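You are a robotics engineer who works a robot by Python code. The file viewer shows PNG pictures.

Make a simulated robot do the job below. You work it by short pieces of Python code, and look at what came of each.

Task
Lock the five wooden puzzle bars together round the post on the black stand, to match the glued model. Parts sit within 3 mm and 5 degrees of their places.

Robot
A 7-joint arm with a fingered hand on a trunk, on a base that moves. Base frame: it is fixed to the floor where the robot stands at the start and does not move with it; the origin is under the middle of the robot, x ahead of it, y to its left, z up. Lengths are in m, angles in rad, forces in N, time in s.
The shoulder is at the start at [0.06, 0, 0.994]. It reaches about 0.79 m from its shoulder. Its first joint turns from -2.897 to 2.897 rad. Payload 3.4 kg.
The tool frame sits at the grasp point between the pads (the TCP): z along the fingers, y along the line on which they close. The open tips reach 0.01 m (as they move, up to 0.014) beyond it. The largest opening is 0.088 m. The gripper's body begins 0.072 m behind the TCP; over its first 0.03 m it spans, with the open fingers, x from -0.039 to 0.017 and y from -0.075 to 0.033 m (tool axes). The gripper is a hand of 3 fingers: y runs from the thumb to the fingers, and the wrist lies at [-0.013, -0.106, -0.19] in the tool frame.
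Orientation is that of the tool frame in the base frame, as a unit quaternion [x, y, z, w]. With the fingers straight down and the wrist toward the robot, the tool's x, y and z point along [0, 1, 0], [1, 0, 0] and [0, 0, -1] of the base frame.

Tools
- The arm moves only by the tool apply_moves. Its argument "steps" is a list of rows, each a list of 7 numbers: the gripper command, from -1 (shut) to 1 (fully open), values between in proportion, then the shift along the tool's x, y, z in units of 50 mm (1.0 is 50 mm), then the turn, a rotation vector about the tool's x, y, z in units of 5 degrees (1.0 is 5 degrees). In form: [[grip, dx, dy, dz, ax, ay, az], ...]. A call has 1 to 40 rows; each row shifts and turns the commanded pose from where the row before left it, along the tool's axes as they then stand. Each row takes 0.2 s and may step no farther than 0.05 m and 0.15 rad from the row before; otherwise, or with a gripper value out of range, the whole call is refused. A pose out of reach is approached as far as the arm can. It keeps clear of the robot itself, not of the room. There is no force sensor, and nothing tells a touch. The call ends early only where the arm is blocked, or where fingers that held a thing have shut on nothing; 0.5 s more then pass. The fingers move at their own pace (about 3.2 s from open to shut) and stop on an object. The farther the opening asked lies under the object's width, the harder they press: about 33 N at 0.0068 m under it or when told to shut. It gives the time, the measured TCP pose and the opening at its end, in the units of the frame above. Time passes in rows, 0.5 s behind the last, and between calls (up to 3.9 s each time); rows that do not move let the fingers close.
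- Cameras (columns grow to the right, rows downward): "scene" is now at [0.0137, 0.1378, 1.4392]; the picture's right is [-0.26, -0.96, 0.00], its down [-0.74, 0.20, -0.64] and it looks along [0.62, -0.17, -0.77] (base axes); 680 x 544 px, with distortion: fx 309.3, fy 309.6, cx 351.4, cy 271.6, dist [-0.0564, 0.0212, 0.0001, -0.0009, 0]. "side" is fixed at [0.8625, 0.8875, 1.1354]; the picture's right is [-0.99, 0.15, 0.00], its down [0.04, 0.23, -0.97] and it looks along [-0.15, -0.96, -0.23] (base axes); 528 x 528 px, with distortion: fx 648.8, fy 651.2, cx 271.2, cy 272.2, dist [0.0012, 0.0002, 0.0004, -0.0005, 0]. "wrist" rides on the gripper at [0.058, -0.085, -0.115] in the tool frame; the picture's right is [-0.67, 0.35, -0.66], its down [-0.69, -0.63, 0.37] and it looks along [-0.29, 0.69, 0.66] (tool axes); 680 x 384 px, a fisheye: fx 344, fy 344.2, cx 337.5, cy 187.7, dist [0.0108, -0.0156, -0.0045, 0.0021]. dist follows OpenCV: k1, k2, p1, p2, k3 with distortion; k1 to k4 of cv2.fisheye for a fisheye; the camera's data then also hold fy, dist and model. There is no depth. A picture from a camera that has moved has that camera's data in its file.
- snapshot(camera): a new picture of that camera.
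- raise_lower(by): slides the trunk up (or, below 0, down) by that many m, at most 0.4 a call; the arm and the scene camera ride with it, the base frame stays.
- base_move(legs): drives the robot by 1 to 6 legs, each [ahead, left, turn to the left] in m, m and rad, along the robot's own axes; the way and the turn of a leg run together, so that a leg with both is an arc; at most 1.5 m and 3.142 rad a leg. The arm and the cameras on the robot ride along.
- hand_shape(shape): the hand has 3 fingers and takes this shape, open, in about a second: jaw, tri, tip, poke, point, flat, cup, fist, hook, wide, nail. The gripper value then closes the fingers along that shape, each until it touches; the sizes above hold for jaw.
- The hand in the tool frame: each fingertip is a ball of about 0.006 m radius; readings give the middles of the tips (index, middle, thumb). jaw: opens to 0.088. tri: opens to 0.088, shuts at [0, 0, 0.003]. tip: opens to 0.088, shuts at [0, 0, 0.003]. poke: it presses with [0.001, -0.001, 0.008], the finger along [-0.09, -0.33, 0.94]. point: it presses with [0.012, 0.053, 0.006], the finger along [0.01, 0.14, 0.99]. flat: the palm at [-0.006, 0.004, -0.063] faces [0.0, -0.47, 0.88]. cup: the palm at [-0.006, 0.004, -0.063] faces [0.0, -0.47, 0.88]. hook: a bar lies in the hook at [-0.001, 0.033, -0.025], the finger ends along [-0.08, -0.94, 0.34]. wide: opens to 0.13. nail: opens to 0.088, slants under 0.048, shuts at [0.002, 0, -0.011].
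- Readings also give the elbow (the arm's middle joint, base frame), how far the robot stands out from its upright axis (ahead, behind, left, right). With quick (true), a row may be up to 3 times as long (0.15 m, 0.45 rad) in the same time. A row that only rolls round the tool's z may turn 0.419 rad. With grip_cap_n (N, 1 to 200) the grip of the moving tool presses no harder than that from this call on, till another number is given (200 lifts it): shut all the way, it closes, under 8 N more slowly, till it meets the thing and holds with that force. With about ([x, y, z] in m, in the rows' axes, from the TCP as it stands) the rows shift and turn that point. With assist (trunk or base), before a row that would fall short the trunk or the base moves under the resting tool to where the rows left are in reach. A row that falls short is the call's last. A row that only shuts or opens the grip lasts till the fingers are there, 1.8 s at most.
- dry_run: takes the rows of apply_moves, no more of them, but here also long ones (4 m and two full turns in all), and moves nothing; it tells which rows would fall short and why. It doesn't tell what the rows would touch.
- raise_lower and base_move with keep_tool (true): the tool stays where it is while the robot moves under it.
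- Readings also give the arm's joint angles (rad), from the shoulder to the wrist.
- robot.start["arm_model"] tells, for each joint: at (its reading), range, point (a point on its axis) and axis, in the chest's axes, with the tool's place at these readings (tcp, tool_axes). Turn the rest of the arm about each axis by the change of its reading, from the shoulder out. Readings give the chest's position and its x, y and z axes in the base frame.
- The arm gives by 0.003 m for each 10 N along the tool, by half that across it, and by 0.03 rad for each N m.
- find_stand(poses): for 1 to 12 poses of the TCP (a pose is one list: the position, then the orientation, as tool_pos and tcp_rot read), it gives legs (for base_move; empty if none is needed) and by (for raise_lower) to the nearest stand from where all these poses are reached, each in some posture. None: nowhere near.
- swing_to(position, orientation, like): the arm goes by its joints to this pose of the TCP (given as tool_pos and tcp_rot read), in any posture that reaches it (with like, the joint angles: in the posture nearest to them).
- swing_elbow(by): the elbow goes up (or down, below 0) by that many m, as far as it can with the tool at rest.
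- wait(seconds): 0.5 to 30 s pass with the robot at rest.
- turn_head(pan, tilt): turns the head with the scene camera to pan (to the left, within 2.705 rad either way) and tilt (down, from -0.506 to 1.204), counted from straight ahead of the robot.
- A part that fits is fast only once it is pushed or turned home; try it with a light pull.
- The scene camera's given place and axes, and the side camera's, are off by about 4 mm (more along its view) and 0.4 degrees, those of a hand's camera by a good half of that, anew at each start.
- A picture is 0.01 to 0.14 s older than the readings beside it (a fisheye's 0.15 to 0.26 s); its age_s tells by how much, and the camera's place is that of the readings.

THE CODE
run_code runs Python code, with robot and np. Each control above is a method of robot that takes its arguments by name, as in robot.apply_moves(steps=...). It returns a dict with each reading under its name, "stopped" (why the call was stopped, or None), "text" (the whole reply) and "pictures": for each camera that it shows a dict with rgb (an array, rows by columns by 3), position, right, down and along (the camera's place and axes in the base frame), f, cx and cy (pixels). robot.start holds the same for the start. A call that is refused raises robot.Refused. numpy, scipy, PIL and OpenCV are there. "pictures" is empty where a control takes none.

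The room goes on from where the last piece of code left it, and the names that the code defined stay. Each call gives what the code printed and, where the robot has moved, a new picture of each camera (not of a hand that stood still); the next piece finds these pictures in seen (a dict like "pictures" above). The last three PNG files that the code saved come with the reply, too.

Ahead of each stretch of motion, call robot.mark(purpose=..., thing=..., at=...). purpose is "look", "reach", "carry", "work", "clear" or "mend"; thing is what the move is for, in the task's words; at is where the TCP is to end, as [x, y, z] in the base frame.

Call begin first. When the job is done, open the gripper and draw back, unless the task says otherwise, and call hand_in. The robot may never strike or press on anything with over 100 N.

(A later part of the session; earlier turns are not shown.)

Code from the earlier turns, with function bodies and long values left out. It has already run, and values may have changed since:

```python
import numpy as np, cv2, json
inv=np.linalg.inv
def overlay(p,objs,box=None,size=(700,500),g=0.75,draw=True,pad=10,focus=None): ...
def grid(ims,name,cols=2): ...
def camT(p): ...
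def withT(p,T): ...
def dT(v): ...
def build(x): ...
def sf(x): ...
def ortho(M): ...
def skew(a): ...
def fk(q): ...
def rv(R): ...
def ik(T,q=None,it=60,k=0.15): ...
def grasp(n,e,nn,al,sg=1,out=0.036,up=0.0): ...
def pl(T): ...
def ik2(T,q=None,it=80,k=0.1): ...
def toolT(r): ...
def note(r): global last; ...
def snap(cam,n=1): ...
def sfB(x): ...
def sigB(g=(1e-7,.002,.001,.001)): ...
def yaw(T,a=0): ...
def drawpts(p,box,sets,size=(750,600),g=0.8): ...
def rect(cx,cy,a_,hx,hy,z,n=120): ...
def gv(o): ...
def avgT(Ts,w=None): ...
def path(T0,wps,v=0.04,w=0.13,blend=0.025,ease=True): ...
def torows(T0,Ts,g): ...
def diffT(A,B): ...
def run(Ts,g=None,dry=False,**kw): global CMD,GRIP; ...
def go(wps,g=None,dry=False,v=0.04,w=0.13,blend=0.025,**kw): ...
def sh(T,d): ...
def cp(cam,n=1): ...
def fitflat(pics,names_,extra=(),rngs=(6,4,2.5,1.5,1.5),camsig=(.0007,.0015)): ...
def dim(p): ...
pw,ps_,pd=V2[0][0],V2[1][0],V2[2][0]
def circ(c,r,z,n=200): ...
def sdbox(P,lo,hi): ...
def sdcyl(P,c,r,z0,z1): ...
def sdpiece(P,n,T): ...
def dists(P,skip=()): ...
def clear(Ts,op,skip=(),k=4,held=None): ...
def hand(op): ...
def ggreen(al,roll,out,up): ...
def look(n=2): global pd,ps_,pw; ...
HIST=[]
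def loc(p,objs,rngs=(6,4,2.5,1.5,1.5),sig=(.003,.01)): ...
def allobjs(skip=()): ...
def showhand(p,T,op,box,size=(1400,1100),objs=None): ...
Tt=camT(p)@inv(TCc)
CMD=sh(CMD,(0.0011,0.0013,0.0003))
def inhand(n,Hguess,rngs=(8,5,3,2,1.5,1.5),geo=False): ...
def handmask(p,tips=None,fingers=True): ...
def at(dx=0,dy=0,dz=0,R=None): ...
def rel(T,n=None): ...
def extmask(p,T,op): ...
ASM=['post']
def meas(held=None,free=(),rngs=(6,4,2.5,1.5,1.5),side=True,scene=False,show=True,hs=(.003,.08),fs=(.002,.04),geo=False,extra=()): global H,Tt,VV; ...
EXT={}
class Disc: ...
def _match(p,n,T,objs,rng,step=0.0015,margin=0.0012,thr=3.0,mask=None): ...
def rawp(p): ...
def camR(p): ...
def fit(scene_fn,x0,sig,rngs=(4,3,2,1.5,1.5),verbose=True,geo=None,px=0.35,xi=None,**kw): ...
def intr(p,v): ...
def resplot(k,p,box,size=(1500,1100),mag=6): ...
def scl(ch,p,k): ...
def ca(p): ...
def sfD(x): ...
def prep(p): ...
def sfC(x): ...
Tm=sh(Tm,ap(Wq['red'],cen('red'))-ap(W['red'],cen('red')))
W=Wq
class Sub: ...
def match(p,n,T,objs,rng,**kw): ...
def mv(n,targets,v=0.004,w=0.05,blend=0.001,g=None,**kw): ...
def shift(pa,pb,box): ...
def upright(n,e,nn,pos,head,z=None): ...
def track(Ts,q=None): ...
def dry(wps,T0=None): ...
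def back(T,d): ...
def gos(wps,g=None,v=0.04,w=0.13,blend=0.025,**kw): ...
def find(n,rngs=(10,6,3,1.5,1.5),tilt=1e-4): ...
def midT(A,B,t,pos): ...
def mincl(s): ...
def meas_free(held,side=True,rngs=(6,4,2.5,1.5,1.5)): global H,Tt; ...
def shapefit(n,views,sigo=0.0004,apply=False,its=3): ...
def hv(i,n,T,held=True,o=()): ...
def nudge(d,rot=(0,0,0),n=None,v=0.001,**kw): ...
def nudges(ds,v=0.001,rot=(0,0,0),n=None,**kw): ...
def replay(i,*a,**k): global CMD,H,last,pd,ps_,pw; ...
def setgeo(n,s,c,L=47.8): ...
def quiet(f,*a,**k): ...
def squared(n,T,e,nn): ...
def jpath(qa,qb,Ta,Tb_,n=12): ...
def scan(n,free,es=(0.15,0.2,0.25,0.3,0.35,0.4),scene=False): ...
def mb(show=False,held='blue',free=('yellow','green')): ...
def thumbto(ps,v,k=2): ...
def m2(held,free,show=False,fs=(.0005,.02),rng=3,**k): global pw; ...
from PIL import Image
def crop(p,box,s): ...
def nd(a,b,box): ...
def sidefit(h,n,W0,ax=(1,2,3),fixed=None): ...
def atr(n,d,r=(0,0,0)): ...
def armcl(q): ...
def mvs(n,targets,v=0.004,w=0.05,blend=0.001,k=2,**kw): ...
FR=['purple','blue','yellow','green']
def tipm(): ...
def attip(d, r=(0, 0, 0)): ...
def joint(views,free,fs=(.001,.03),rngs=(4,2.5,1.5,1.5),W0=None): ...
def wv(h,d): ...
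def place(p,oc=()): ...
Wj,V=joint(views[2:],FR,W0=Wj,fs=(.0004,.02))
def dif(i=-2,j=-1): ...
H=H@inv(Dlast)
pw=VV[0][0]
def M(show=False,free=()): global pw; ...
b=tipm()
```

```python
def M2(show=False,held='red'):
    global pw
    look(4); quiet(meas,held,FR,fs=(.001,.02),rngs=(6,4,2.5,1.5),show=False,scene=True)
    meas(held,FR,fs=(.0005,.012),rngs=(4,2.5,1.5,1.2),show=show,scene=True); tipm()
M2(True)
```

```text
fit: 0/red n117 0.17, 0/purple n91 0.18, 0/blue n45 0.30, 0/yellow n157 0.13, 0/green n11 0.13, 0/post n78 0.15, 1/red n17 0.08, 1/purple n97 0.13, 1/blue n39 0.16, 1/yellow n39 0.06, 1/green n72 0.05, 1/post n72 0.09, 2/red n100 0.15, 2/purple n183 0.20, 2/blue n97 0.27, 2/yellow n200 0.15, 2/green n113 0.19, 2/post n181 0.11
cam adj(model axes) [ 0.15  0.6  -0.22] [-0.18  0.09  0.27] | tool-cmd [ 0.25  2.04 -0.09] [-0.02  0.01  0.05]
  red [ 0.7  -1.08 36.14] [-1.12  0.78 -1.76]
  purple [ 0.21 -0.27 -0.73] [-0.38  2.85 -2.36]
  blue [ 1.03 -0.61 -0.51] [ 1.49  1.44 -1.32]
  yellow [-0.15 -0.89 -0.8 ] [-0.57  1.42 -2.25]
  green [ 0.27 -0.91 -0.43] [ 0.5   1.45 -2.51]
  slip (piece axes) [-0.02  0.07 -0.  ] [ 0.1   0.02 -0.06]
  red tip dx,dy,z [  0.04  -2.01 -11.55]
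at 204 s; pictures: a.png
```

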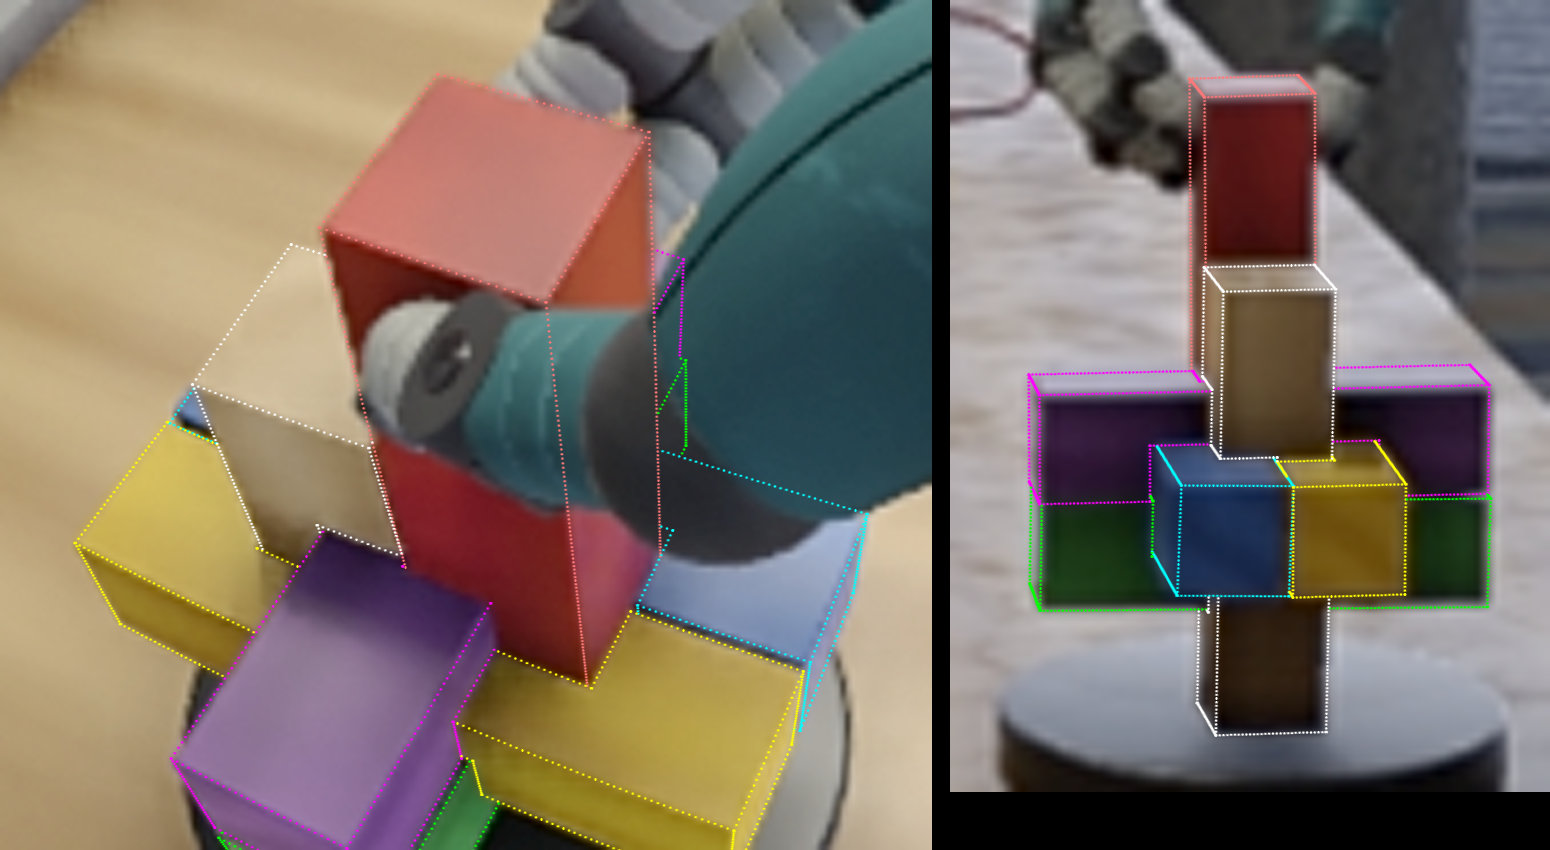

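```python
robot.mark(purpose="work",thing="red puzzle bar",at=[float(v) for v in (at(0,0,0)@inv(H))[:3,3]])
nudges([(-0.2,0.5,-4.5)],v=.0012,rot=(0.2,-0.3,0.8),n='red',grip_cap_n=9); M2()
```

```text
t 205.1 pos [0.6045, -0.214, 0.914] gap 0.018 q [-1.367, -1.038, -1.808, 1.464, 0.07, 1.131, -0.461] stopped None
  rows 6 read-cmd [ 1.  -1.5 -0.4] [ 0.11  0.06 -0.12]
fit: 0/red n112 0.14, 0/purple n113 0.18, 0/blue n39 0.15, 0/yellow n147 0.17, 0/green n12 0.25, 0/post n81 0.14, 1/red n15 0.20, 1/purple n96 0.30, 1/blue n39 0.13, 1/yellow n39 0.18, 1/green n84 0.09, 1/post n73 0.09, 2/red n88 0.14, 2/purple n190 0.20, 2/blue n96 0.31, 2/yellow n173 0.16, 2/green n116 0.16, 2/post n185 0.11
cam adj(model axes) [-0.05  0.85 -1.22] [0.09 0.02 0.14] | tool-cmd [ 0.3   1.55 -1.07] [0.05 0.19 0.02]
  red [ 0.52  0.17 29.94] [1.08 0.8  0.65]
  purple [ 0.19  0.36 -0.84] [-0.47  2.44 -0.04]
  blue [ 0.5  -0.45 -0.64] [0.56 1.91 0.61]
  yellow [ 0.35  0.2  -0.6 ] [-0.62  1.71  0.65]
  green [-0.1   0.54 -0.18] [ 0.11 -0.83 -0.05]
  slip (piece axes) [-0.03  0.15 -0.08] [ 0.1  -0.01 -0.09]
  red tip dx,dy,z [ -0.16   1.06 -17.74]
at 205 s; pictures: scene, wrist, side
```

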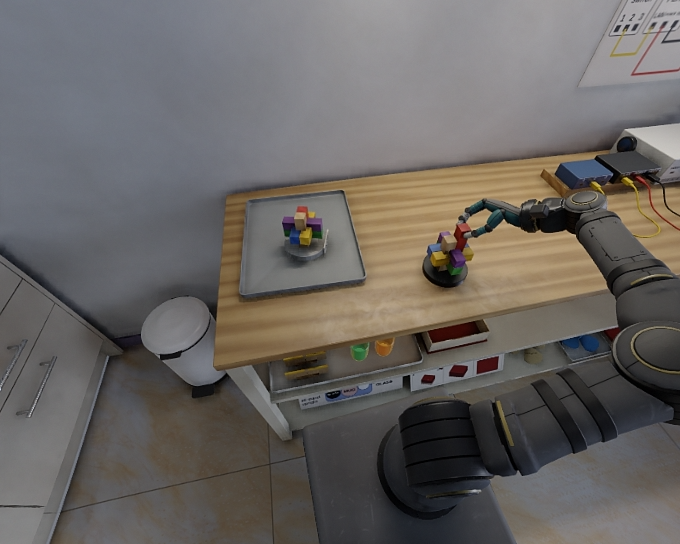

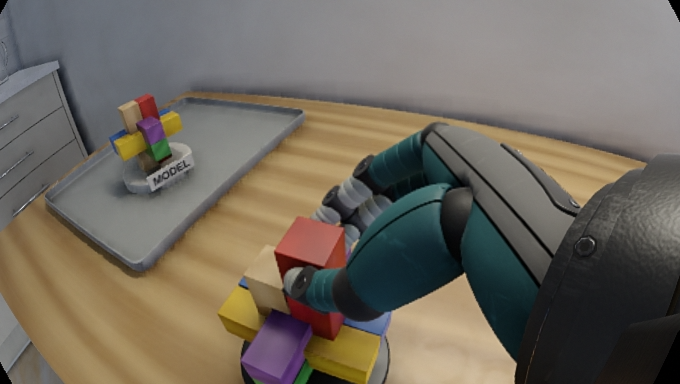

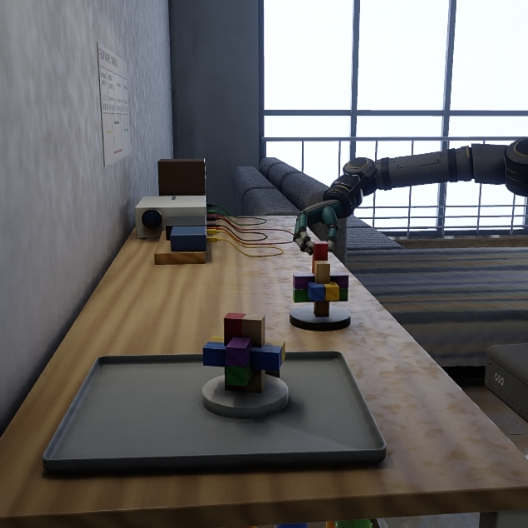

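```python
mvs('red',[atr('red',(0.3,0.2,26.0),(0.6,0.1,0.2)),atr('red',(0.3,0.2,20.0),(0.5,0.0,0.1))],v=.002,w=.02,blend=.0005,k=1); M2()
print(clear(at(0.2,0.2,0)@inv(H),last['finger_gap']+.003,skip=('red',)))
```

```text
t 206.9 pos [0.6054, -0.2123, 0.9038] gap 0.0181 q [-1.36, -1.04, -1.815, 1.494, 0.059, 1.096, -0.469] stopped None
  rows 7 read-cmd [ 1.5 -0.6 -0.7] [ 0.1  -0.36 -0.21]
fit: 0/red n107 0.13, 0/purple n117 0.19, 0/blue n15 0.13, 0/yellow n138 0.16, 0/green n22 0.14, 0/post n84 0.18, 1/red n8 0.13, 1/purple n84 0.25, 1/blue n39 0.14, 1/yellow n39 0.14, 1/green n84 0.08, 1/post n73 0.09, 2/red n64 0.08, 2/purple n185 0.18, 2/blue n108 0.19, 2/yellow n198 0.15, 2/green n120 0.17, 2/post n183 0.09
cam adj(model axes) [0.49 0.45 0.59] [ 0.11 -0.07  0.06] | tool-cmd [ 0.01  2.07 -0.32] [ 0.51  0.03 -0.13]
  red [-0.19  0.3  20.44] [-0.51 -0.04  0.52]
  purple [ 0.2   0.3  -0.64] [-0.45  0.54  0.34]
  blue [-0.26  0.31 -0.77] [0.77 1.86 1.52]
  yellow [ 0.22  0.21 -0.86] [-0.65  1.78  0.71]
  green [-0.08  0.52 -0.14] [ 0.48 -1.1   0.32]
  slip (piece axes) [ 0.02  0.06 -0.01] [ 0.07 -0.03 -0.03]
  red tip dx,dy,z [ -0.16  -0.12 -27.26]
index-post 5.1 middle-purple 5.3 middle-blue 16.0 thumb-yellow 20.3
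at 207 s; pictures: scene, wrist, side
```

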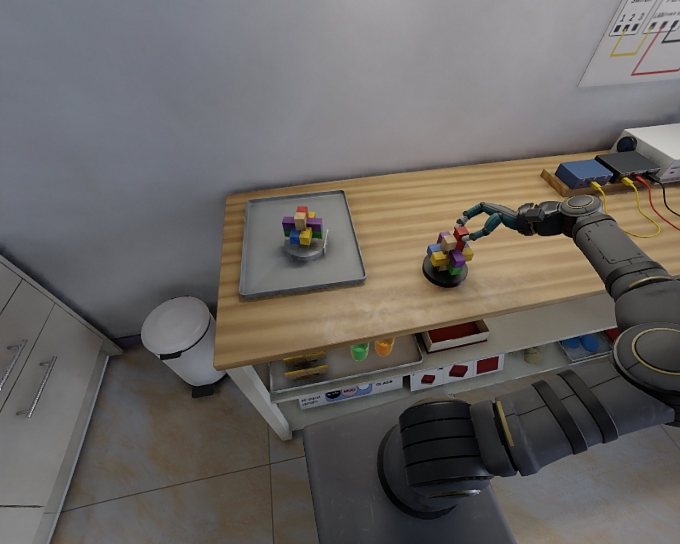

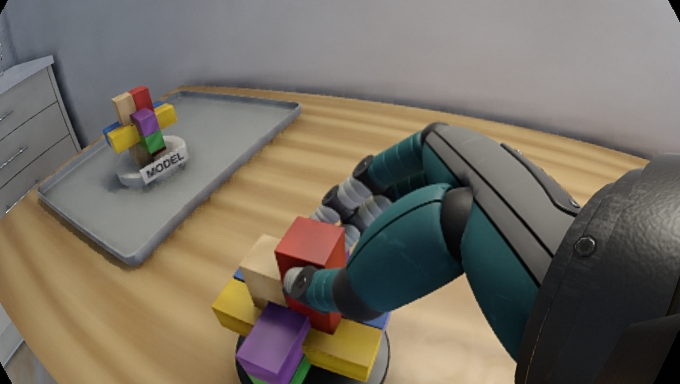

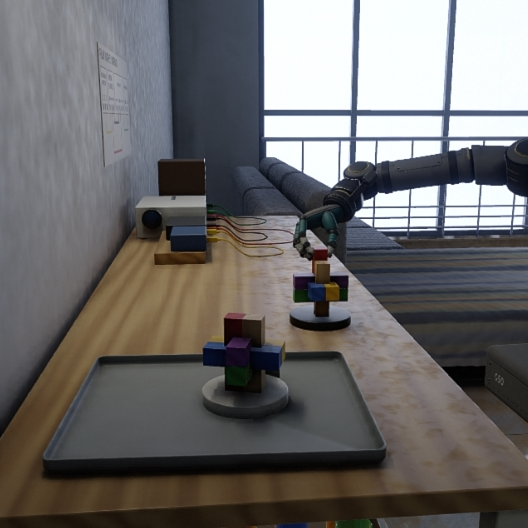

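```python
mvs('red',[atr('red',(0.15,0.2,0.8),(-0.3,0.0,0.2))],v=.003,w=.02,k=1); M2(True)
```

```text
t 209.0 pos [0.6048, -0.2133, 0.8832] gap 0.0181 q [-1.36, -1.073, -1.838, 1.511, 0.044, 1.07, -0.497] stopped None
  rows 9 read-cmd [ 1.1 -1.2 -1.7] [ 0.18 -0.19  0.01]
fit: 0/red n90 0.13, 0/purple n125 0.19, 0/blue n10 0.19, 0/yellow n152 0.16, 0/green n64 0.11, 0/post n107 0.13, 1/red n6 0.46, 1/purple n97 0.24, 1/blue n39 0.17, 1/yellow n39 0.10, 1/green n82 0.06, 1/post n58 0.07, 2/red n36 0.11, 2/purple n191 0.20, 2/blue n92 0.19, 2/yellow n186 0.17, 2/green n104 0.18, 2/post n169 0.11
cam adj(model axes) [-0.22  1.71  0.22] [ 0.02 -0.03  0.29] | tool-cmd [ 0.27  2.63 -0.09] [0.2  0.12 0.33]
  red [-0.18  1.03  1.38] [0.26 0.83 0.28]
  purple [ 0.13  0.29 -0.42] [-0.7   1.1   0.47]
  blue [ 0.14  0.89 -0.65] [1.74 2.02 0.27]
  yellow [ 0.38 -0.12  0.02] [-0.64  0.36 -0.  ]
  green [-0.09  0.54 -0.17] [ 0.32 -0.73  0.19]
  slip (piece axes) [ 0.   -0.03  0.02] [-0.03  0.01 -0.01]
  red tip dx,dy,z [ -0.87   1.25 -46.31]
at 209 s; pictures: scene, wrist, side, a.png
```

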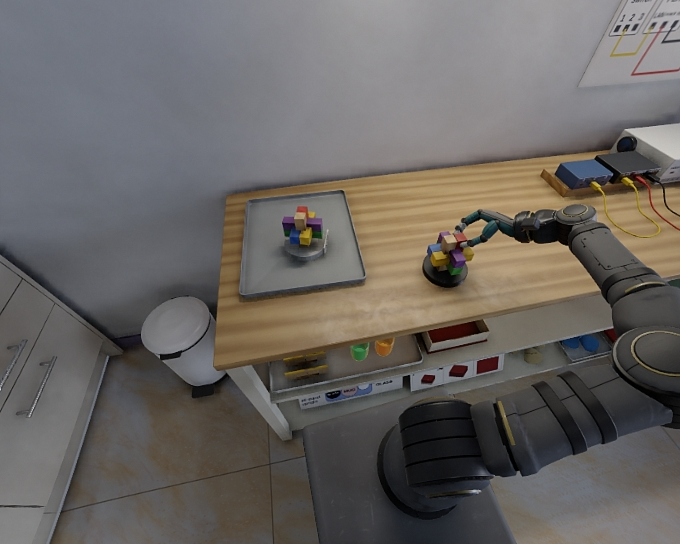

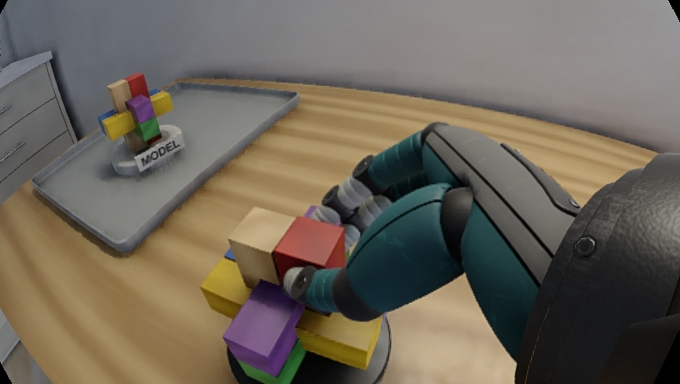

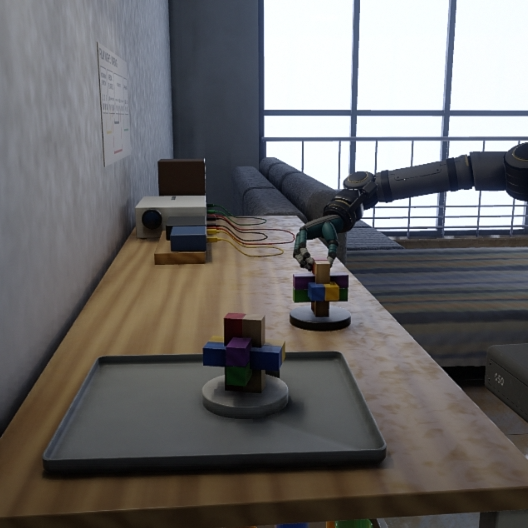

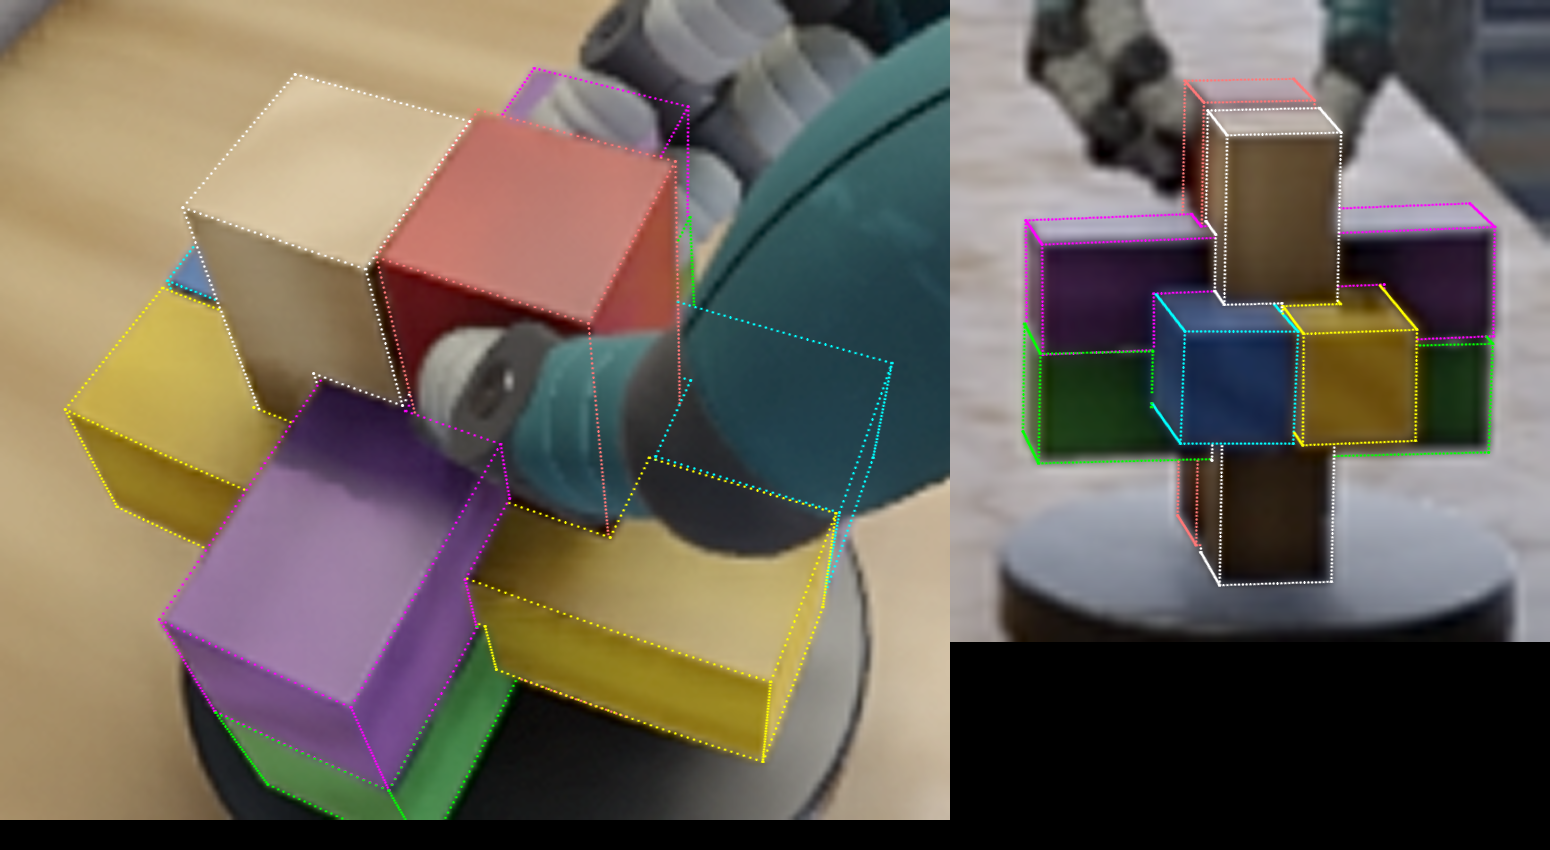

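```python
nudges([(0,-0.7,-1.8)],v=.001,n='red'); M2(); print(clear(Tt,.021,skip=('red',)),'|',clear(Tt,.034,skip=('red',)))
```

```text
t 209.8 pos [0.6046, -0.2139, 0.8829] gap 0.0181 q [-1.358, -1.075, -1.838, 1.513, 0.042, 1.07, -0.501] stopped None
  rows 4 read-cmd [ 1.6 -1.8 -0.2] [ 0.17 -0.33  0.3 ]
fit: 0/red n87 0.17, 0/purple n107 0.18, 0/blue n10 0.11, 0/yellow n151 0.13, 0/green n56 0.12, 0/post n92 0.12, 1/red n7 0.36, 1/purple n96 0.21, 1/blue n39 0.16, 1/yellow n39 0.12, 1/green n85 0.12, 1/post n57 0.07, 2/red n37 0.94, 2/purple n180 0.17, 2/blue n79 0.11, 2/yellow n183 0.18, 2/green n105 0.25, 2/post n167 0.10
cam adj(model axes) [-1.18  0.84 -0.9 ] [ 0.06 -0.05  0.05] | tool-cmd [ 0.36  2.34 -0.06] [0.33 0.13 0.15]
  red [-0.41 -0.95  3.32] [ 2.24  2.68 -1.28]
  purple [ 0.18  0.09 -0.46] [-0.29  1.99  0.09]
  blue [ 0.08  0.39 -0.51] [3.3  1.73 0.22]
  yellow [ 0.22 -0.26  0.14] [-0.62  0.13 -0.61]
  green [-0.2   0.51 -0.08] [ 0.08 -0.75 -0.03]
  slip (piece axes) [ 0.04 -0.34  0.89] [0.01 0.49 1.02]
  red tip dx,dy,z [ -2.62   0.93 -44.29]
middle-purple 4.5 index-post 5.1 middle-blue 14.4 thumb-yellow 18.4 | middle-purple 4.8 index-post 9.5 middle-blue 14.7 thumb-yellow 17.9
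at 210 s; pictures: scene, wrist, side
```

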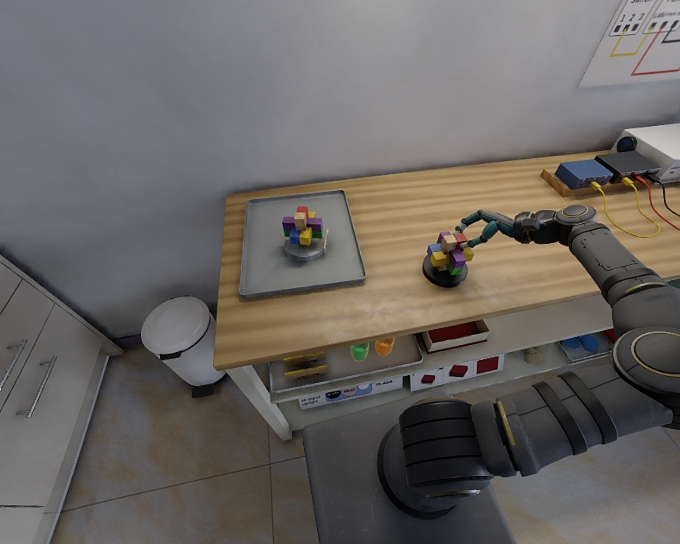

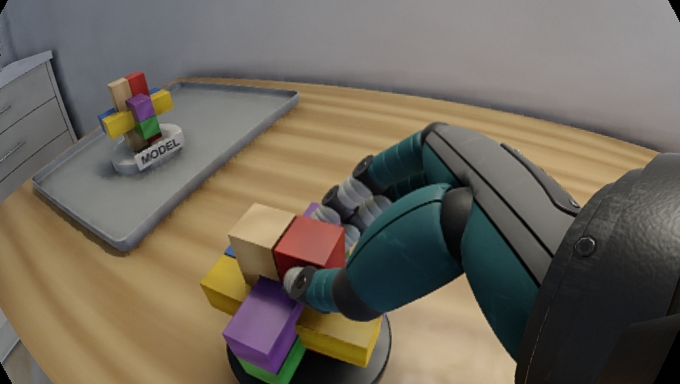

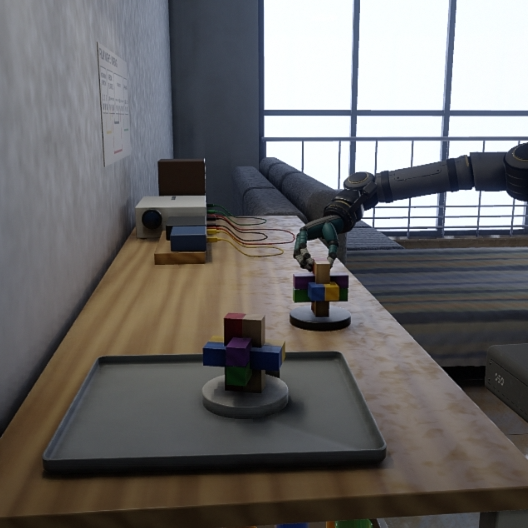

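```python
pw=VV[0][0]; H=inv(Tt)@at(0.1,0.3,0)
meas('red',FR,fs=(.0003,.006),hs=(.001,.01),rngs=(2.5,1.5,1.5,1.2),show=True,scene=True); tipm()
Image.fromarray(np.hstack([crop(HIST[-2]['w'],(220,190,380,330),4),crop(HIST[-1]['w'],(220,190,380,330),4)])).save('c.png')
```

```text
fit: 0/red n97 0.13, 0/purple n107 0.16, 0/blue n13 0.10, 0/yellow n151 0.14, 0/green n56 0.10, 0/post n108 0.14, 1/red n1 0.62, 1/purple n96 0.23, 1/blue n39 0.15, 1/yellow n39 0.09, 1/green n84 0.13, 1/post n57 0.08, 2/red n18 0.82, 2/purple n184 0.19, 2/blue n79 0.13, 2/yellow n185 0.18, 2/green n104 0.23, 2/post n162 0.10
cam adj(model axes) [ 0.1  -0.02  0.13] [ 0.02 -0.05  0.1 ] | tool-cmd [0.47 2.32 0.08] [0.34 0.08 0.24]
  red [-0.26  1.65 -1.43] [1.02 0.6  0.01]
  purple [ 0.2  0.1 -0.5] [-0.27  2.01  0.21]
  blue [ 0.05  0.35 -0.54] [3.38 1.73 0.21]
  yellow [ 0.36 -0.26  0.18] [-0.63  0.09 -0.5 ]
  green [-0.11  0.51 -0.1 ] [ 0.1  -0.86  0.1 ]
  slip (piece axes) [-0.51  1.37 -1.56] [ 1.    0.65 -0.09]
  red tip dx,dy,z [ -0.77   2.49 -49.12]
at 210 s; pictures: a.png, c.png
```

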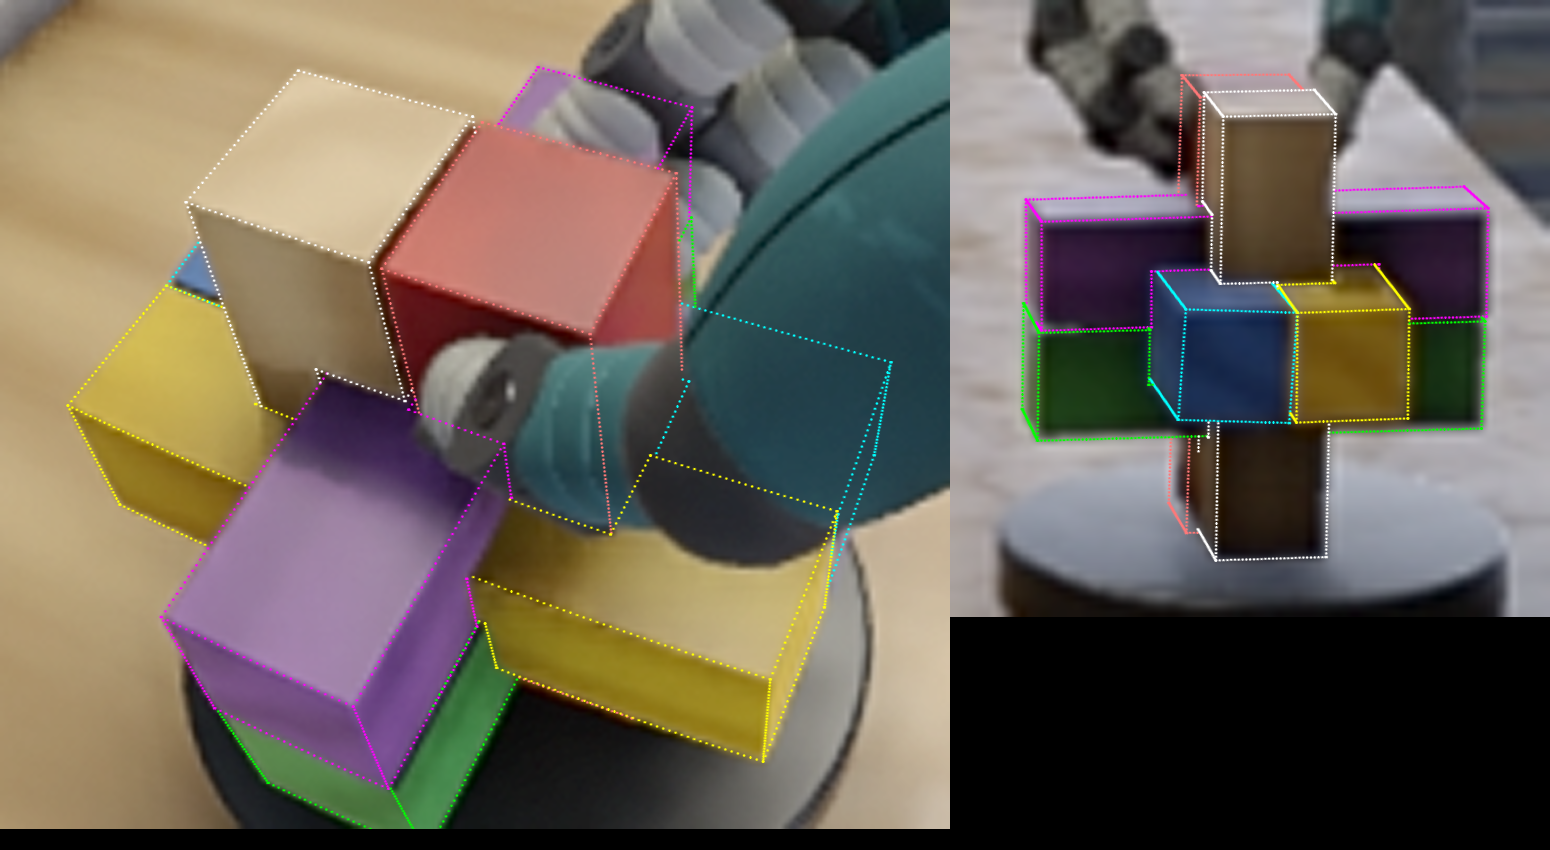

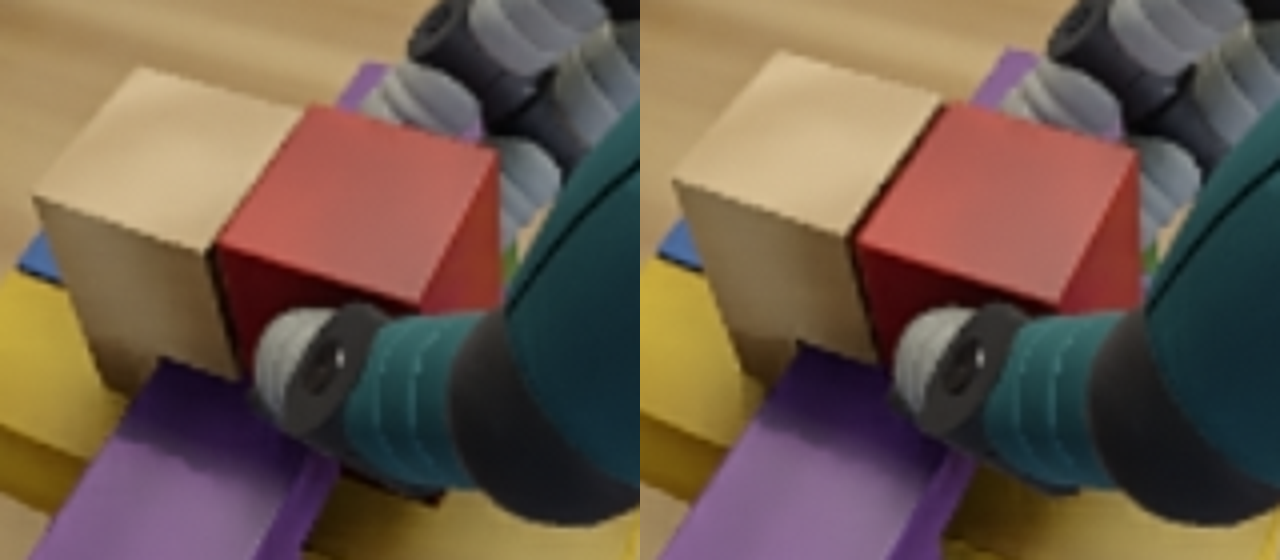

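```python
W['red']=at(0.1,0.3,-0.1)
w0=back(CMD,.05)
print(clear([Tt@inv(CMD)@T for T in path(CMD,[w0],v=.004)],.033))
robot.mark(purpose="clear",thing="red puzzle bar",at=[float(v) for v in w0[:3,3]])
run([CMD]*4,[gv(.0195),gv(.023),gv(.0265),gv(.036)])
ASM.append('red')
gos([w0],gv(.045),v=.015)
look(4); m2(None,['red']+FR,True,scene=True)
```

```text
thumb-red 3.7 middle-purple 6.9 index-post 10.0 middle-blue 16.1
t 211.5 pos [0.6048, -0.2138, 0.8824] gap 0.0354 q [-1.356, -1.075, -1.838, 1.518, 0.042, 1.066, -0.501] stopped None
  rows 4 read-cmd [ 1.8 -1.7 -0.7] [ 0.18 -0.11  0.22]
t 213.0 pos [0.6002, -0.2508, 0.9159] gap 0.044 q [-1.419, -1.079, -1.843, 1.299, 0.035, 1.232, -0.464] stopped None
  rows 6 read-cmd [ 0.7 -1.6 -0.5] [ 0.18 -0.11  0.22]
fit: 0/red n104 0.17, 0/purple n173 0.17, 0/blue n19 0.21, 0/yellow n151 0.13, 0/green n94 0.18, 0/post n93 0.10, 1/red n1 0.07, 1/purple n96 0.17, 1/blue n39 0.13, 1/yellow n39 0.10, 1/green n84 0.09, 1/post n73 0.09, 2/red n103 0.17, 2/purple n186 0.21, 2/blue n88 0.13, 2/yellow n199 0.12, 2/green n107 0.17, 2/post n183 0.10
cam adj(model axes) [-0.37 -0.48 -0.01] [ 0.06 -0.13 -0.3 ] | tool-cmd [-1.71  2.39 -2.57] [0.22 0.28 0.66]
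  red [-0.58 -0.07 -0.16] [ 0.56  0.44 -0.21]
  purple [-0.01 -0.17 -0.58] [-0.11  1.5  -0.27]
  blue [ 0.13  0.2  -0.52] [ 3.64  1.65 -0.16]
  yellow [ 0.18 -0.08 -0.55] [-0.5   1.24 -0.17]
  green [-0.07  0.27 -0.15] [ 0.02 -1.21 -0.37]
at 213 s; pictures: scene, wrist, side, a.png
```

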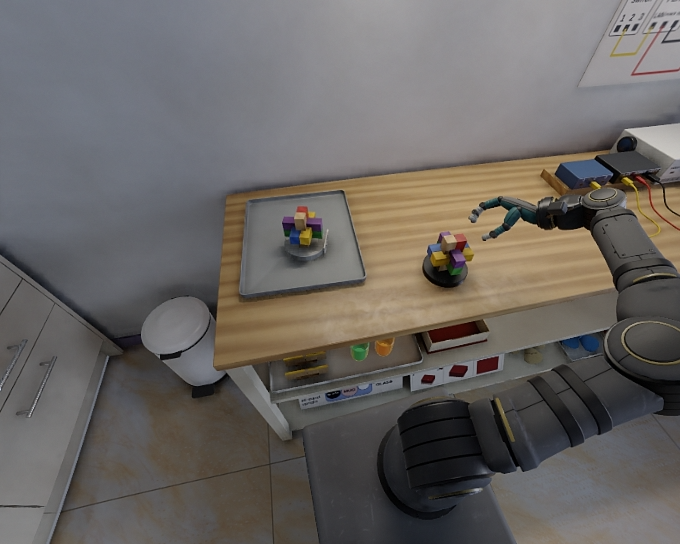

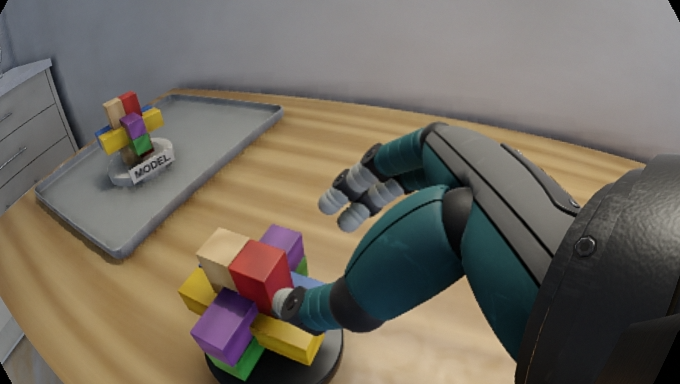

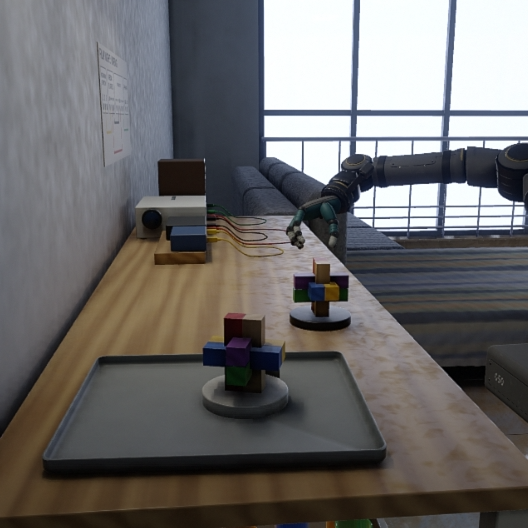

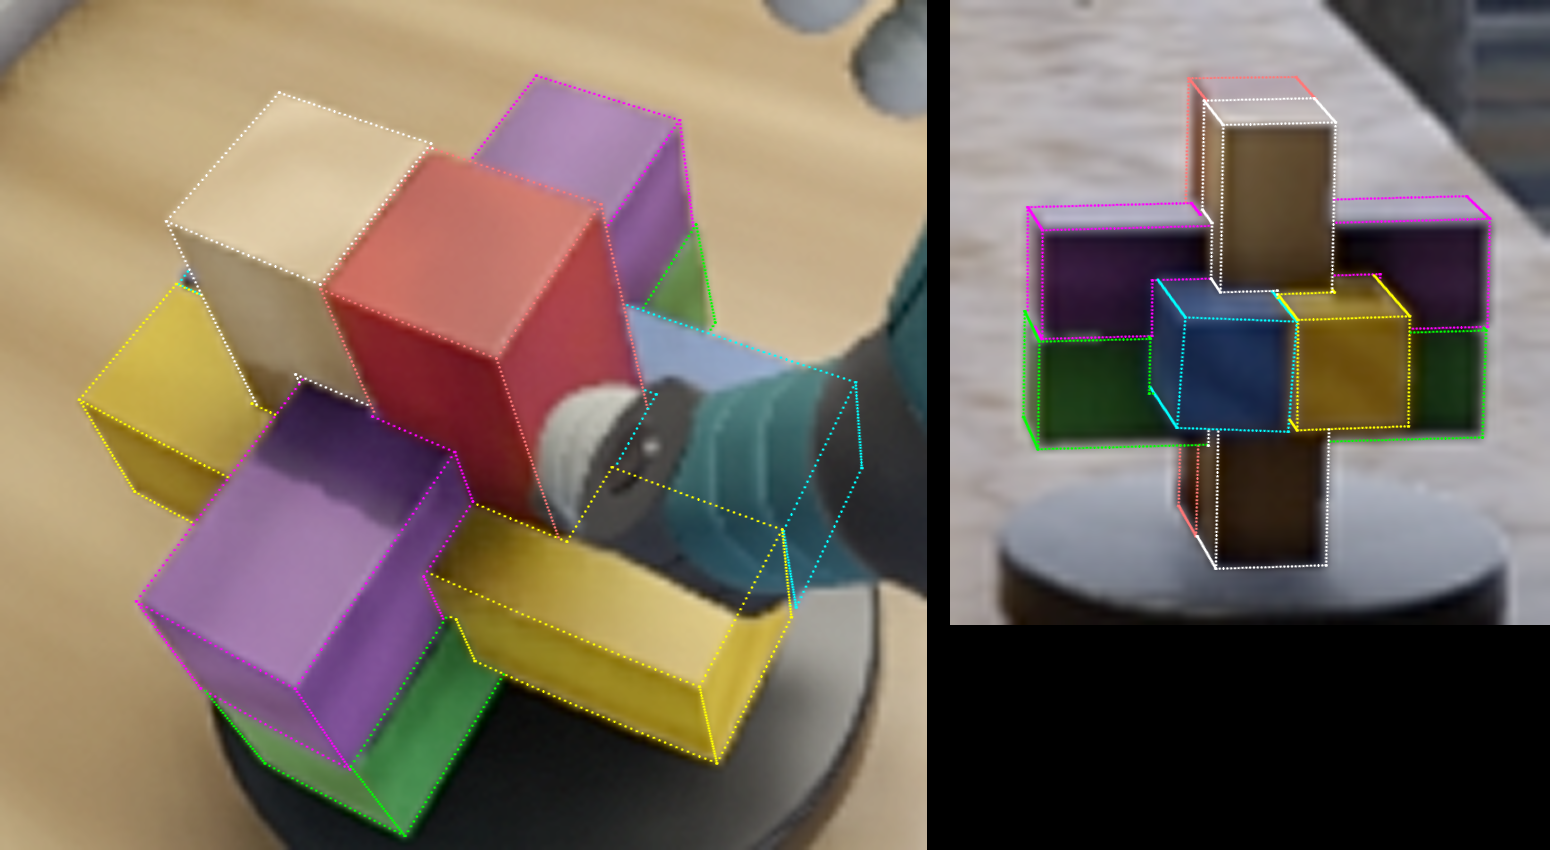

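```python
w1=sh(back(CMD,.07),np.array([-0.01,0,.025]))
dry([w1])
robot.mark(purpose="clear",thing="puzzle",at=[float(v) for v in w1[:3,3]])
gos([w1],1.0,v=.02)
look(6)
p=withT(pw,camT(pw)); p['mask']=handmask(pw); p,_=place(p)
qd=withT(pd,camT(pd)@EXT['side']); qs=withT(ps_,camT(ps_)@EXT['scene'])
for q_ in (qd,qs): q_['mask']=extmask(q_,CMD,last['finger_gap']+.002)
for r0 in (-1.5,3.3):
    W0={n:W[n] for n in ['red']+FR}; W0['blue']=atr('blue',(.15,.3,-.7),(r0,1.9,-.15))
    Wj,V=joint([(p,(.002,.005),[]),(VV[0][0],(.001,.005),[]),(qd,(.0003,.002),[]),(qs,(.001,.003),[])],['red']+FR,W0=W0,fs=(.001,.02))
mo=[(n,Tm) for n in ASM]
grid([overlay(V[0][0],V[0][1],size=(520,520),pad=8),overlay(V[2][0],V[2][1],size=(520,520),pad=8),overlay(V[3][0],V[3][1],size=(520,520),pad=8),overlay(V[0][0],mo,size=(520,520),pad=8),overlay(V[2][0],mo,size=(520,520),pad=8),overlay(V[3][0],mo,size=(520,520),pad=8)],'a.png',3)
```

```text
every row is in reach

t 214.8 pos [0.5839, -0.3032, 0.986] gap 0.0832 q [-1.595, -1.091, -1.854, 0.803, 0.01, 1.571, -0.379] stopped None
  rows 7 read-cmd [-0.9 -2.1 -2.1] [ 0.18 -0.11  0.22]
fit: 0/post n93 0.10, 0/green n95 0.14, 0/yellow n114 0.13, 0/blue n51 0.52, 0/purple n162 0.16, 0/red n129 0.19
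Traceback (most recent call last):
  File "code152", line 7, in <module>
    qd=withT(pd,camT(pd)@EXT['side']); qs=withT(ps_,camT(ps_)@EXT['scene'])
                         ~~~^^^^^^^^
KeyError: 'side'
at 215 s; pictures: scene, wrist, side
```

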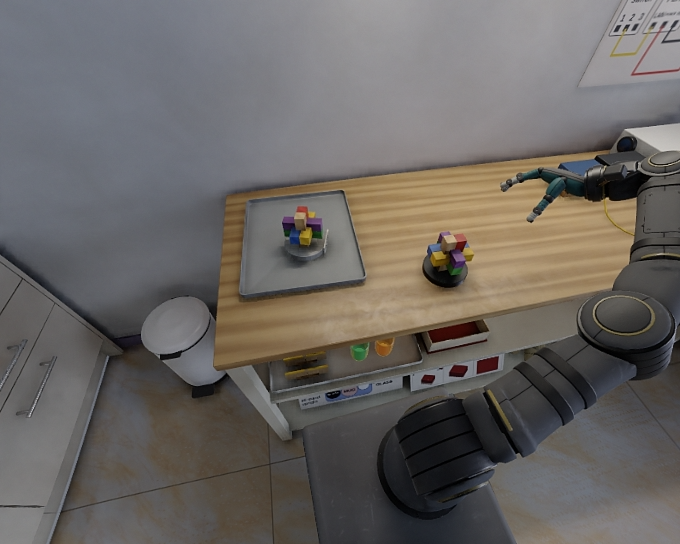

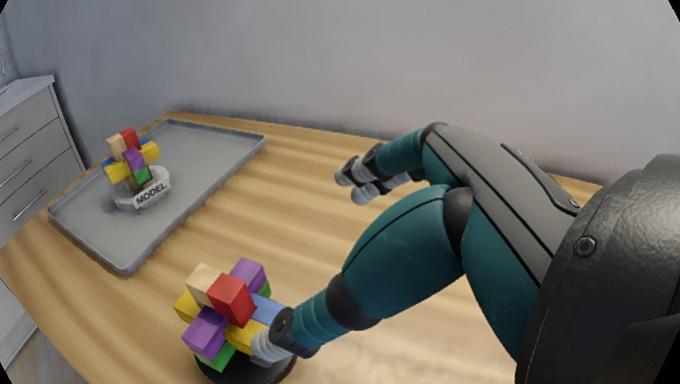

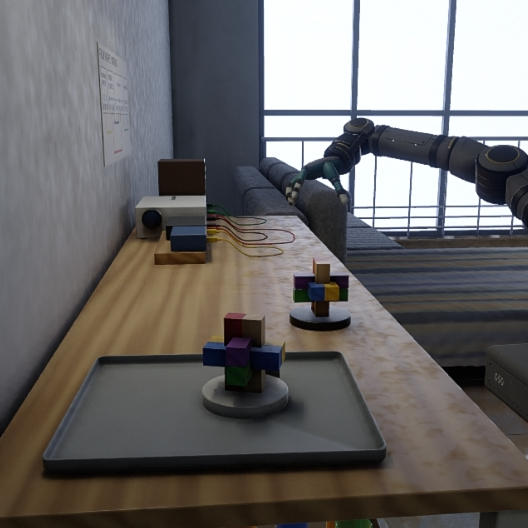

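```python
qd=withT(pd,camT(pd)); qs=withT(ps_,camT(ps_)@EXT['scene'])
for q_ in (qd,qs): q_['mask']=extmask(q_,CMD,last['finger_gap']+.002)
for r0 in (3.3,-1.5):
    W0={n:W[n] for n in ['red']+FR}; W0['blue']=atr('blue',(.15,.3,-.7),(r0,1.9,-.15))
    Wj,V=joint([(p,(.002,.005),[]),(VV[0][0],(.001,.005),[]),(qd,(.0003,.002),[]),(qs,(.001,.003),[])],['red']+FR,W0=W0,fs=(.001,.02))
    print({n:(round(float(np.linalg.norm(rel(T,n)[0])),2),round(float(np.linalg.norm(rel(T,n)[1])),2)) for n,T in Wj.items()})
mo=[(n,Tm) for n in ASM]
grid([overlay(V[0][0],V[0][1],size=(520,520),pad=8),overlay(V[2][0],V[2][1],size=(520,520),pad=8),overlay(V[3][0],V[3][1],size=(520,520),pad=8),overlay(V[0][0],mo,size=(520,520),pad=8),overlay(V[2][0],mo,size=(520,520),pad=8),overlay(V[3][0],mo,size=(520,520),pad=8)],'a.png',3)
Image.fromarray(np.hstack([robot.start['pictures']['side']['rgb'],np.clip(pd['rgb'],0,255).astype(np.uint8)])).save('b.png')
```

```text
fit: 0/red n129 0.16, 0/purple n161 0.14, 0/blue n48 0.37, 0/yellow n113 0.11, 0/green n94 0.13, 0/post n93 0.09, 1/red n104 0.19, 1/purple n171 0.17, 1/blue n19 0.19, 1/yellow n151 0.13, 1/green n95 0.18, 1/post n92 0.12, 2/red n10 0.07, 2/purple n95 0.15, 2/blue n39 0.12, 2/yellow n39 0.10, 2/green n84 0.11, 2/post n73 0.08, 3/red n102 0.14, 3/purple n185 0.17, 3/blue n88 0.15, 3/yellow n200 0.11, 3/green n104 0.16, 3/post n179 0.10
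view 0 [0.08 0.   0.14] [ 0.08 -0.02 -0.08]
view 1 [0.06 0.02 0.05] [ 0.09 -0.03 -0.12]
view 2 [0.03 0.05 0.07] [-0.03  0.    0.05]
view 3 [ 0.09  0.4  -0.04] [-0.04  0.04  0.09]
red [-0.92  0.24 -0.05] [ 1.02  0.87 -0.4 ]
purple [ 0.04 -0.16 -0.49] [-0.11  1.57 -0.33]
blue [ 0.18  0.22 -0.5 ] [ 3.55  1.65 -0.2 ]
yellow [ 0.16 -0.03 -0.63] [-0.51  1.34 -0.24]
green [ 0.01  0.34 -0.07] [-0.11 -1.38 -0.38]
{'red': (0.95, 1.4), 'purple': (0.52, 1.61), 'blue': (0.58, 3.92), 'yellow': (0.65, 1.45), 'green': (0.35, 1.44)}
fit: 0/red n129 0.16, 0/purple n161 0.14, 0/blue n60 0.28, 0/yellow n113 0.13, 0/green n94 0.14, 0/post n93 0.10, 1/red n104 0.19, 1/purple n171 0.17, 1/blue n18 0.18, 1/yellow n151 0.12, 1/green n95 0.18, 1/post n92 0.11, 2/red n9 0.05, 2/purple n96 0.15, 2/blue n39 0.13, 2/yellow n39 0.09, 2/green n84 0.12, 2/post n73 0.08, 3/red n102 0.14, 3/purple n184 0.17, 3/blue n102 0.13, 3/yellow n200 0.11, 3/green n104 0.19, 3/post n179 0.10
view 0 [-0.    0.02  0.04] [ 0.05 -0.02 -0.07]
view 1 [0.02 0.02 0.02] [ 0.07 -0.01 -0.12]
view 2 [0.02 0.04 0.06] [-0.04  0.    0.06]
view 3 [ 0.13  0.43 -0.06] [-0.03  0.03  0.07]
red [-0.97  0.23 -0.07] [ 0.98  0.9  -0.4 ]
purple [ 0.03 -0.17 -0.5 ] [-0.14  1.54 -0.32]
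blue [ 0.33 -0.01 -0.4 ] [ 2.75  1.44 -0.37]
yellow [ 0.15 -0.04 -0.62] [-0.52  1.35 -0.25]
green [-0.02  0.33 -0.09] [-0.15 -1.36 -0.38]
{'red': (1.0, 1.39), 'purple': (0.53, 1.58), 'blue': (0.52, 3.13), 'yellow': (0.64, 1.47), 'green': (0.34, 1.42)}
at 215 s; pictures: a.png, b.png
```

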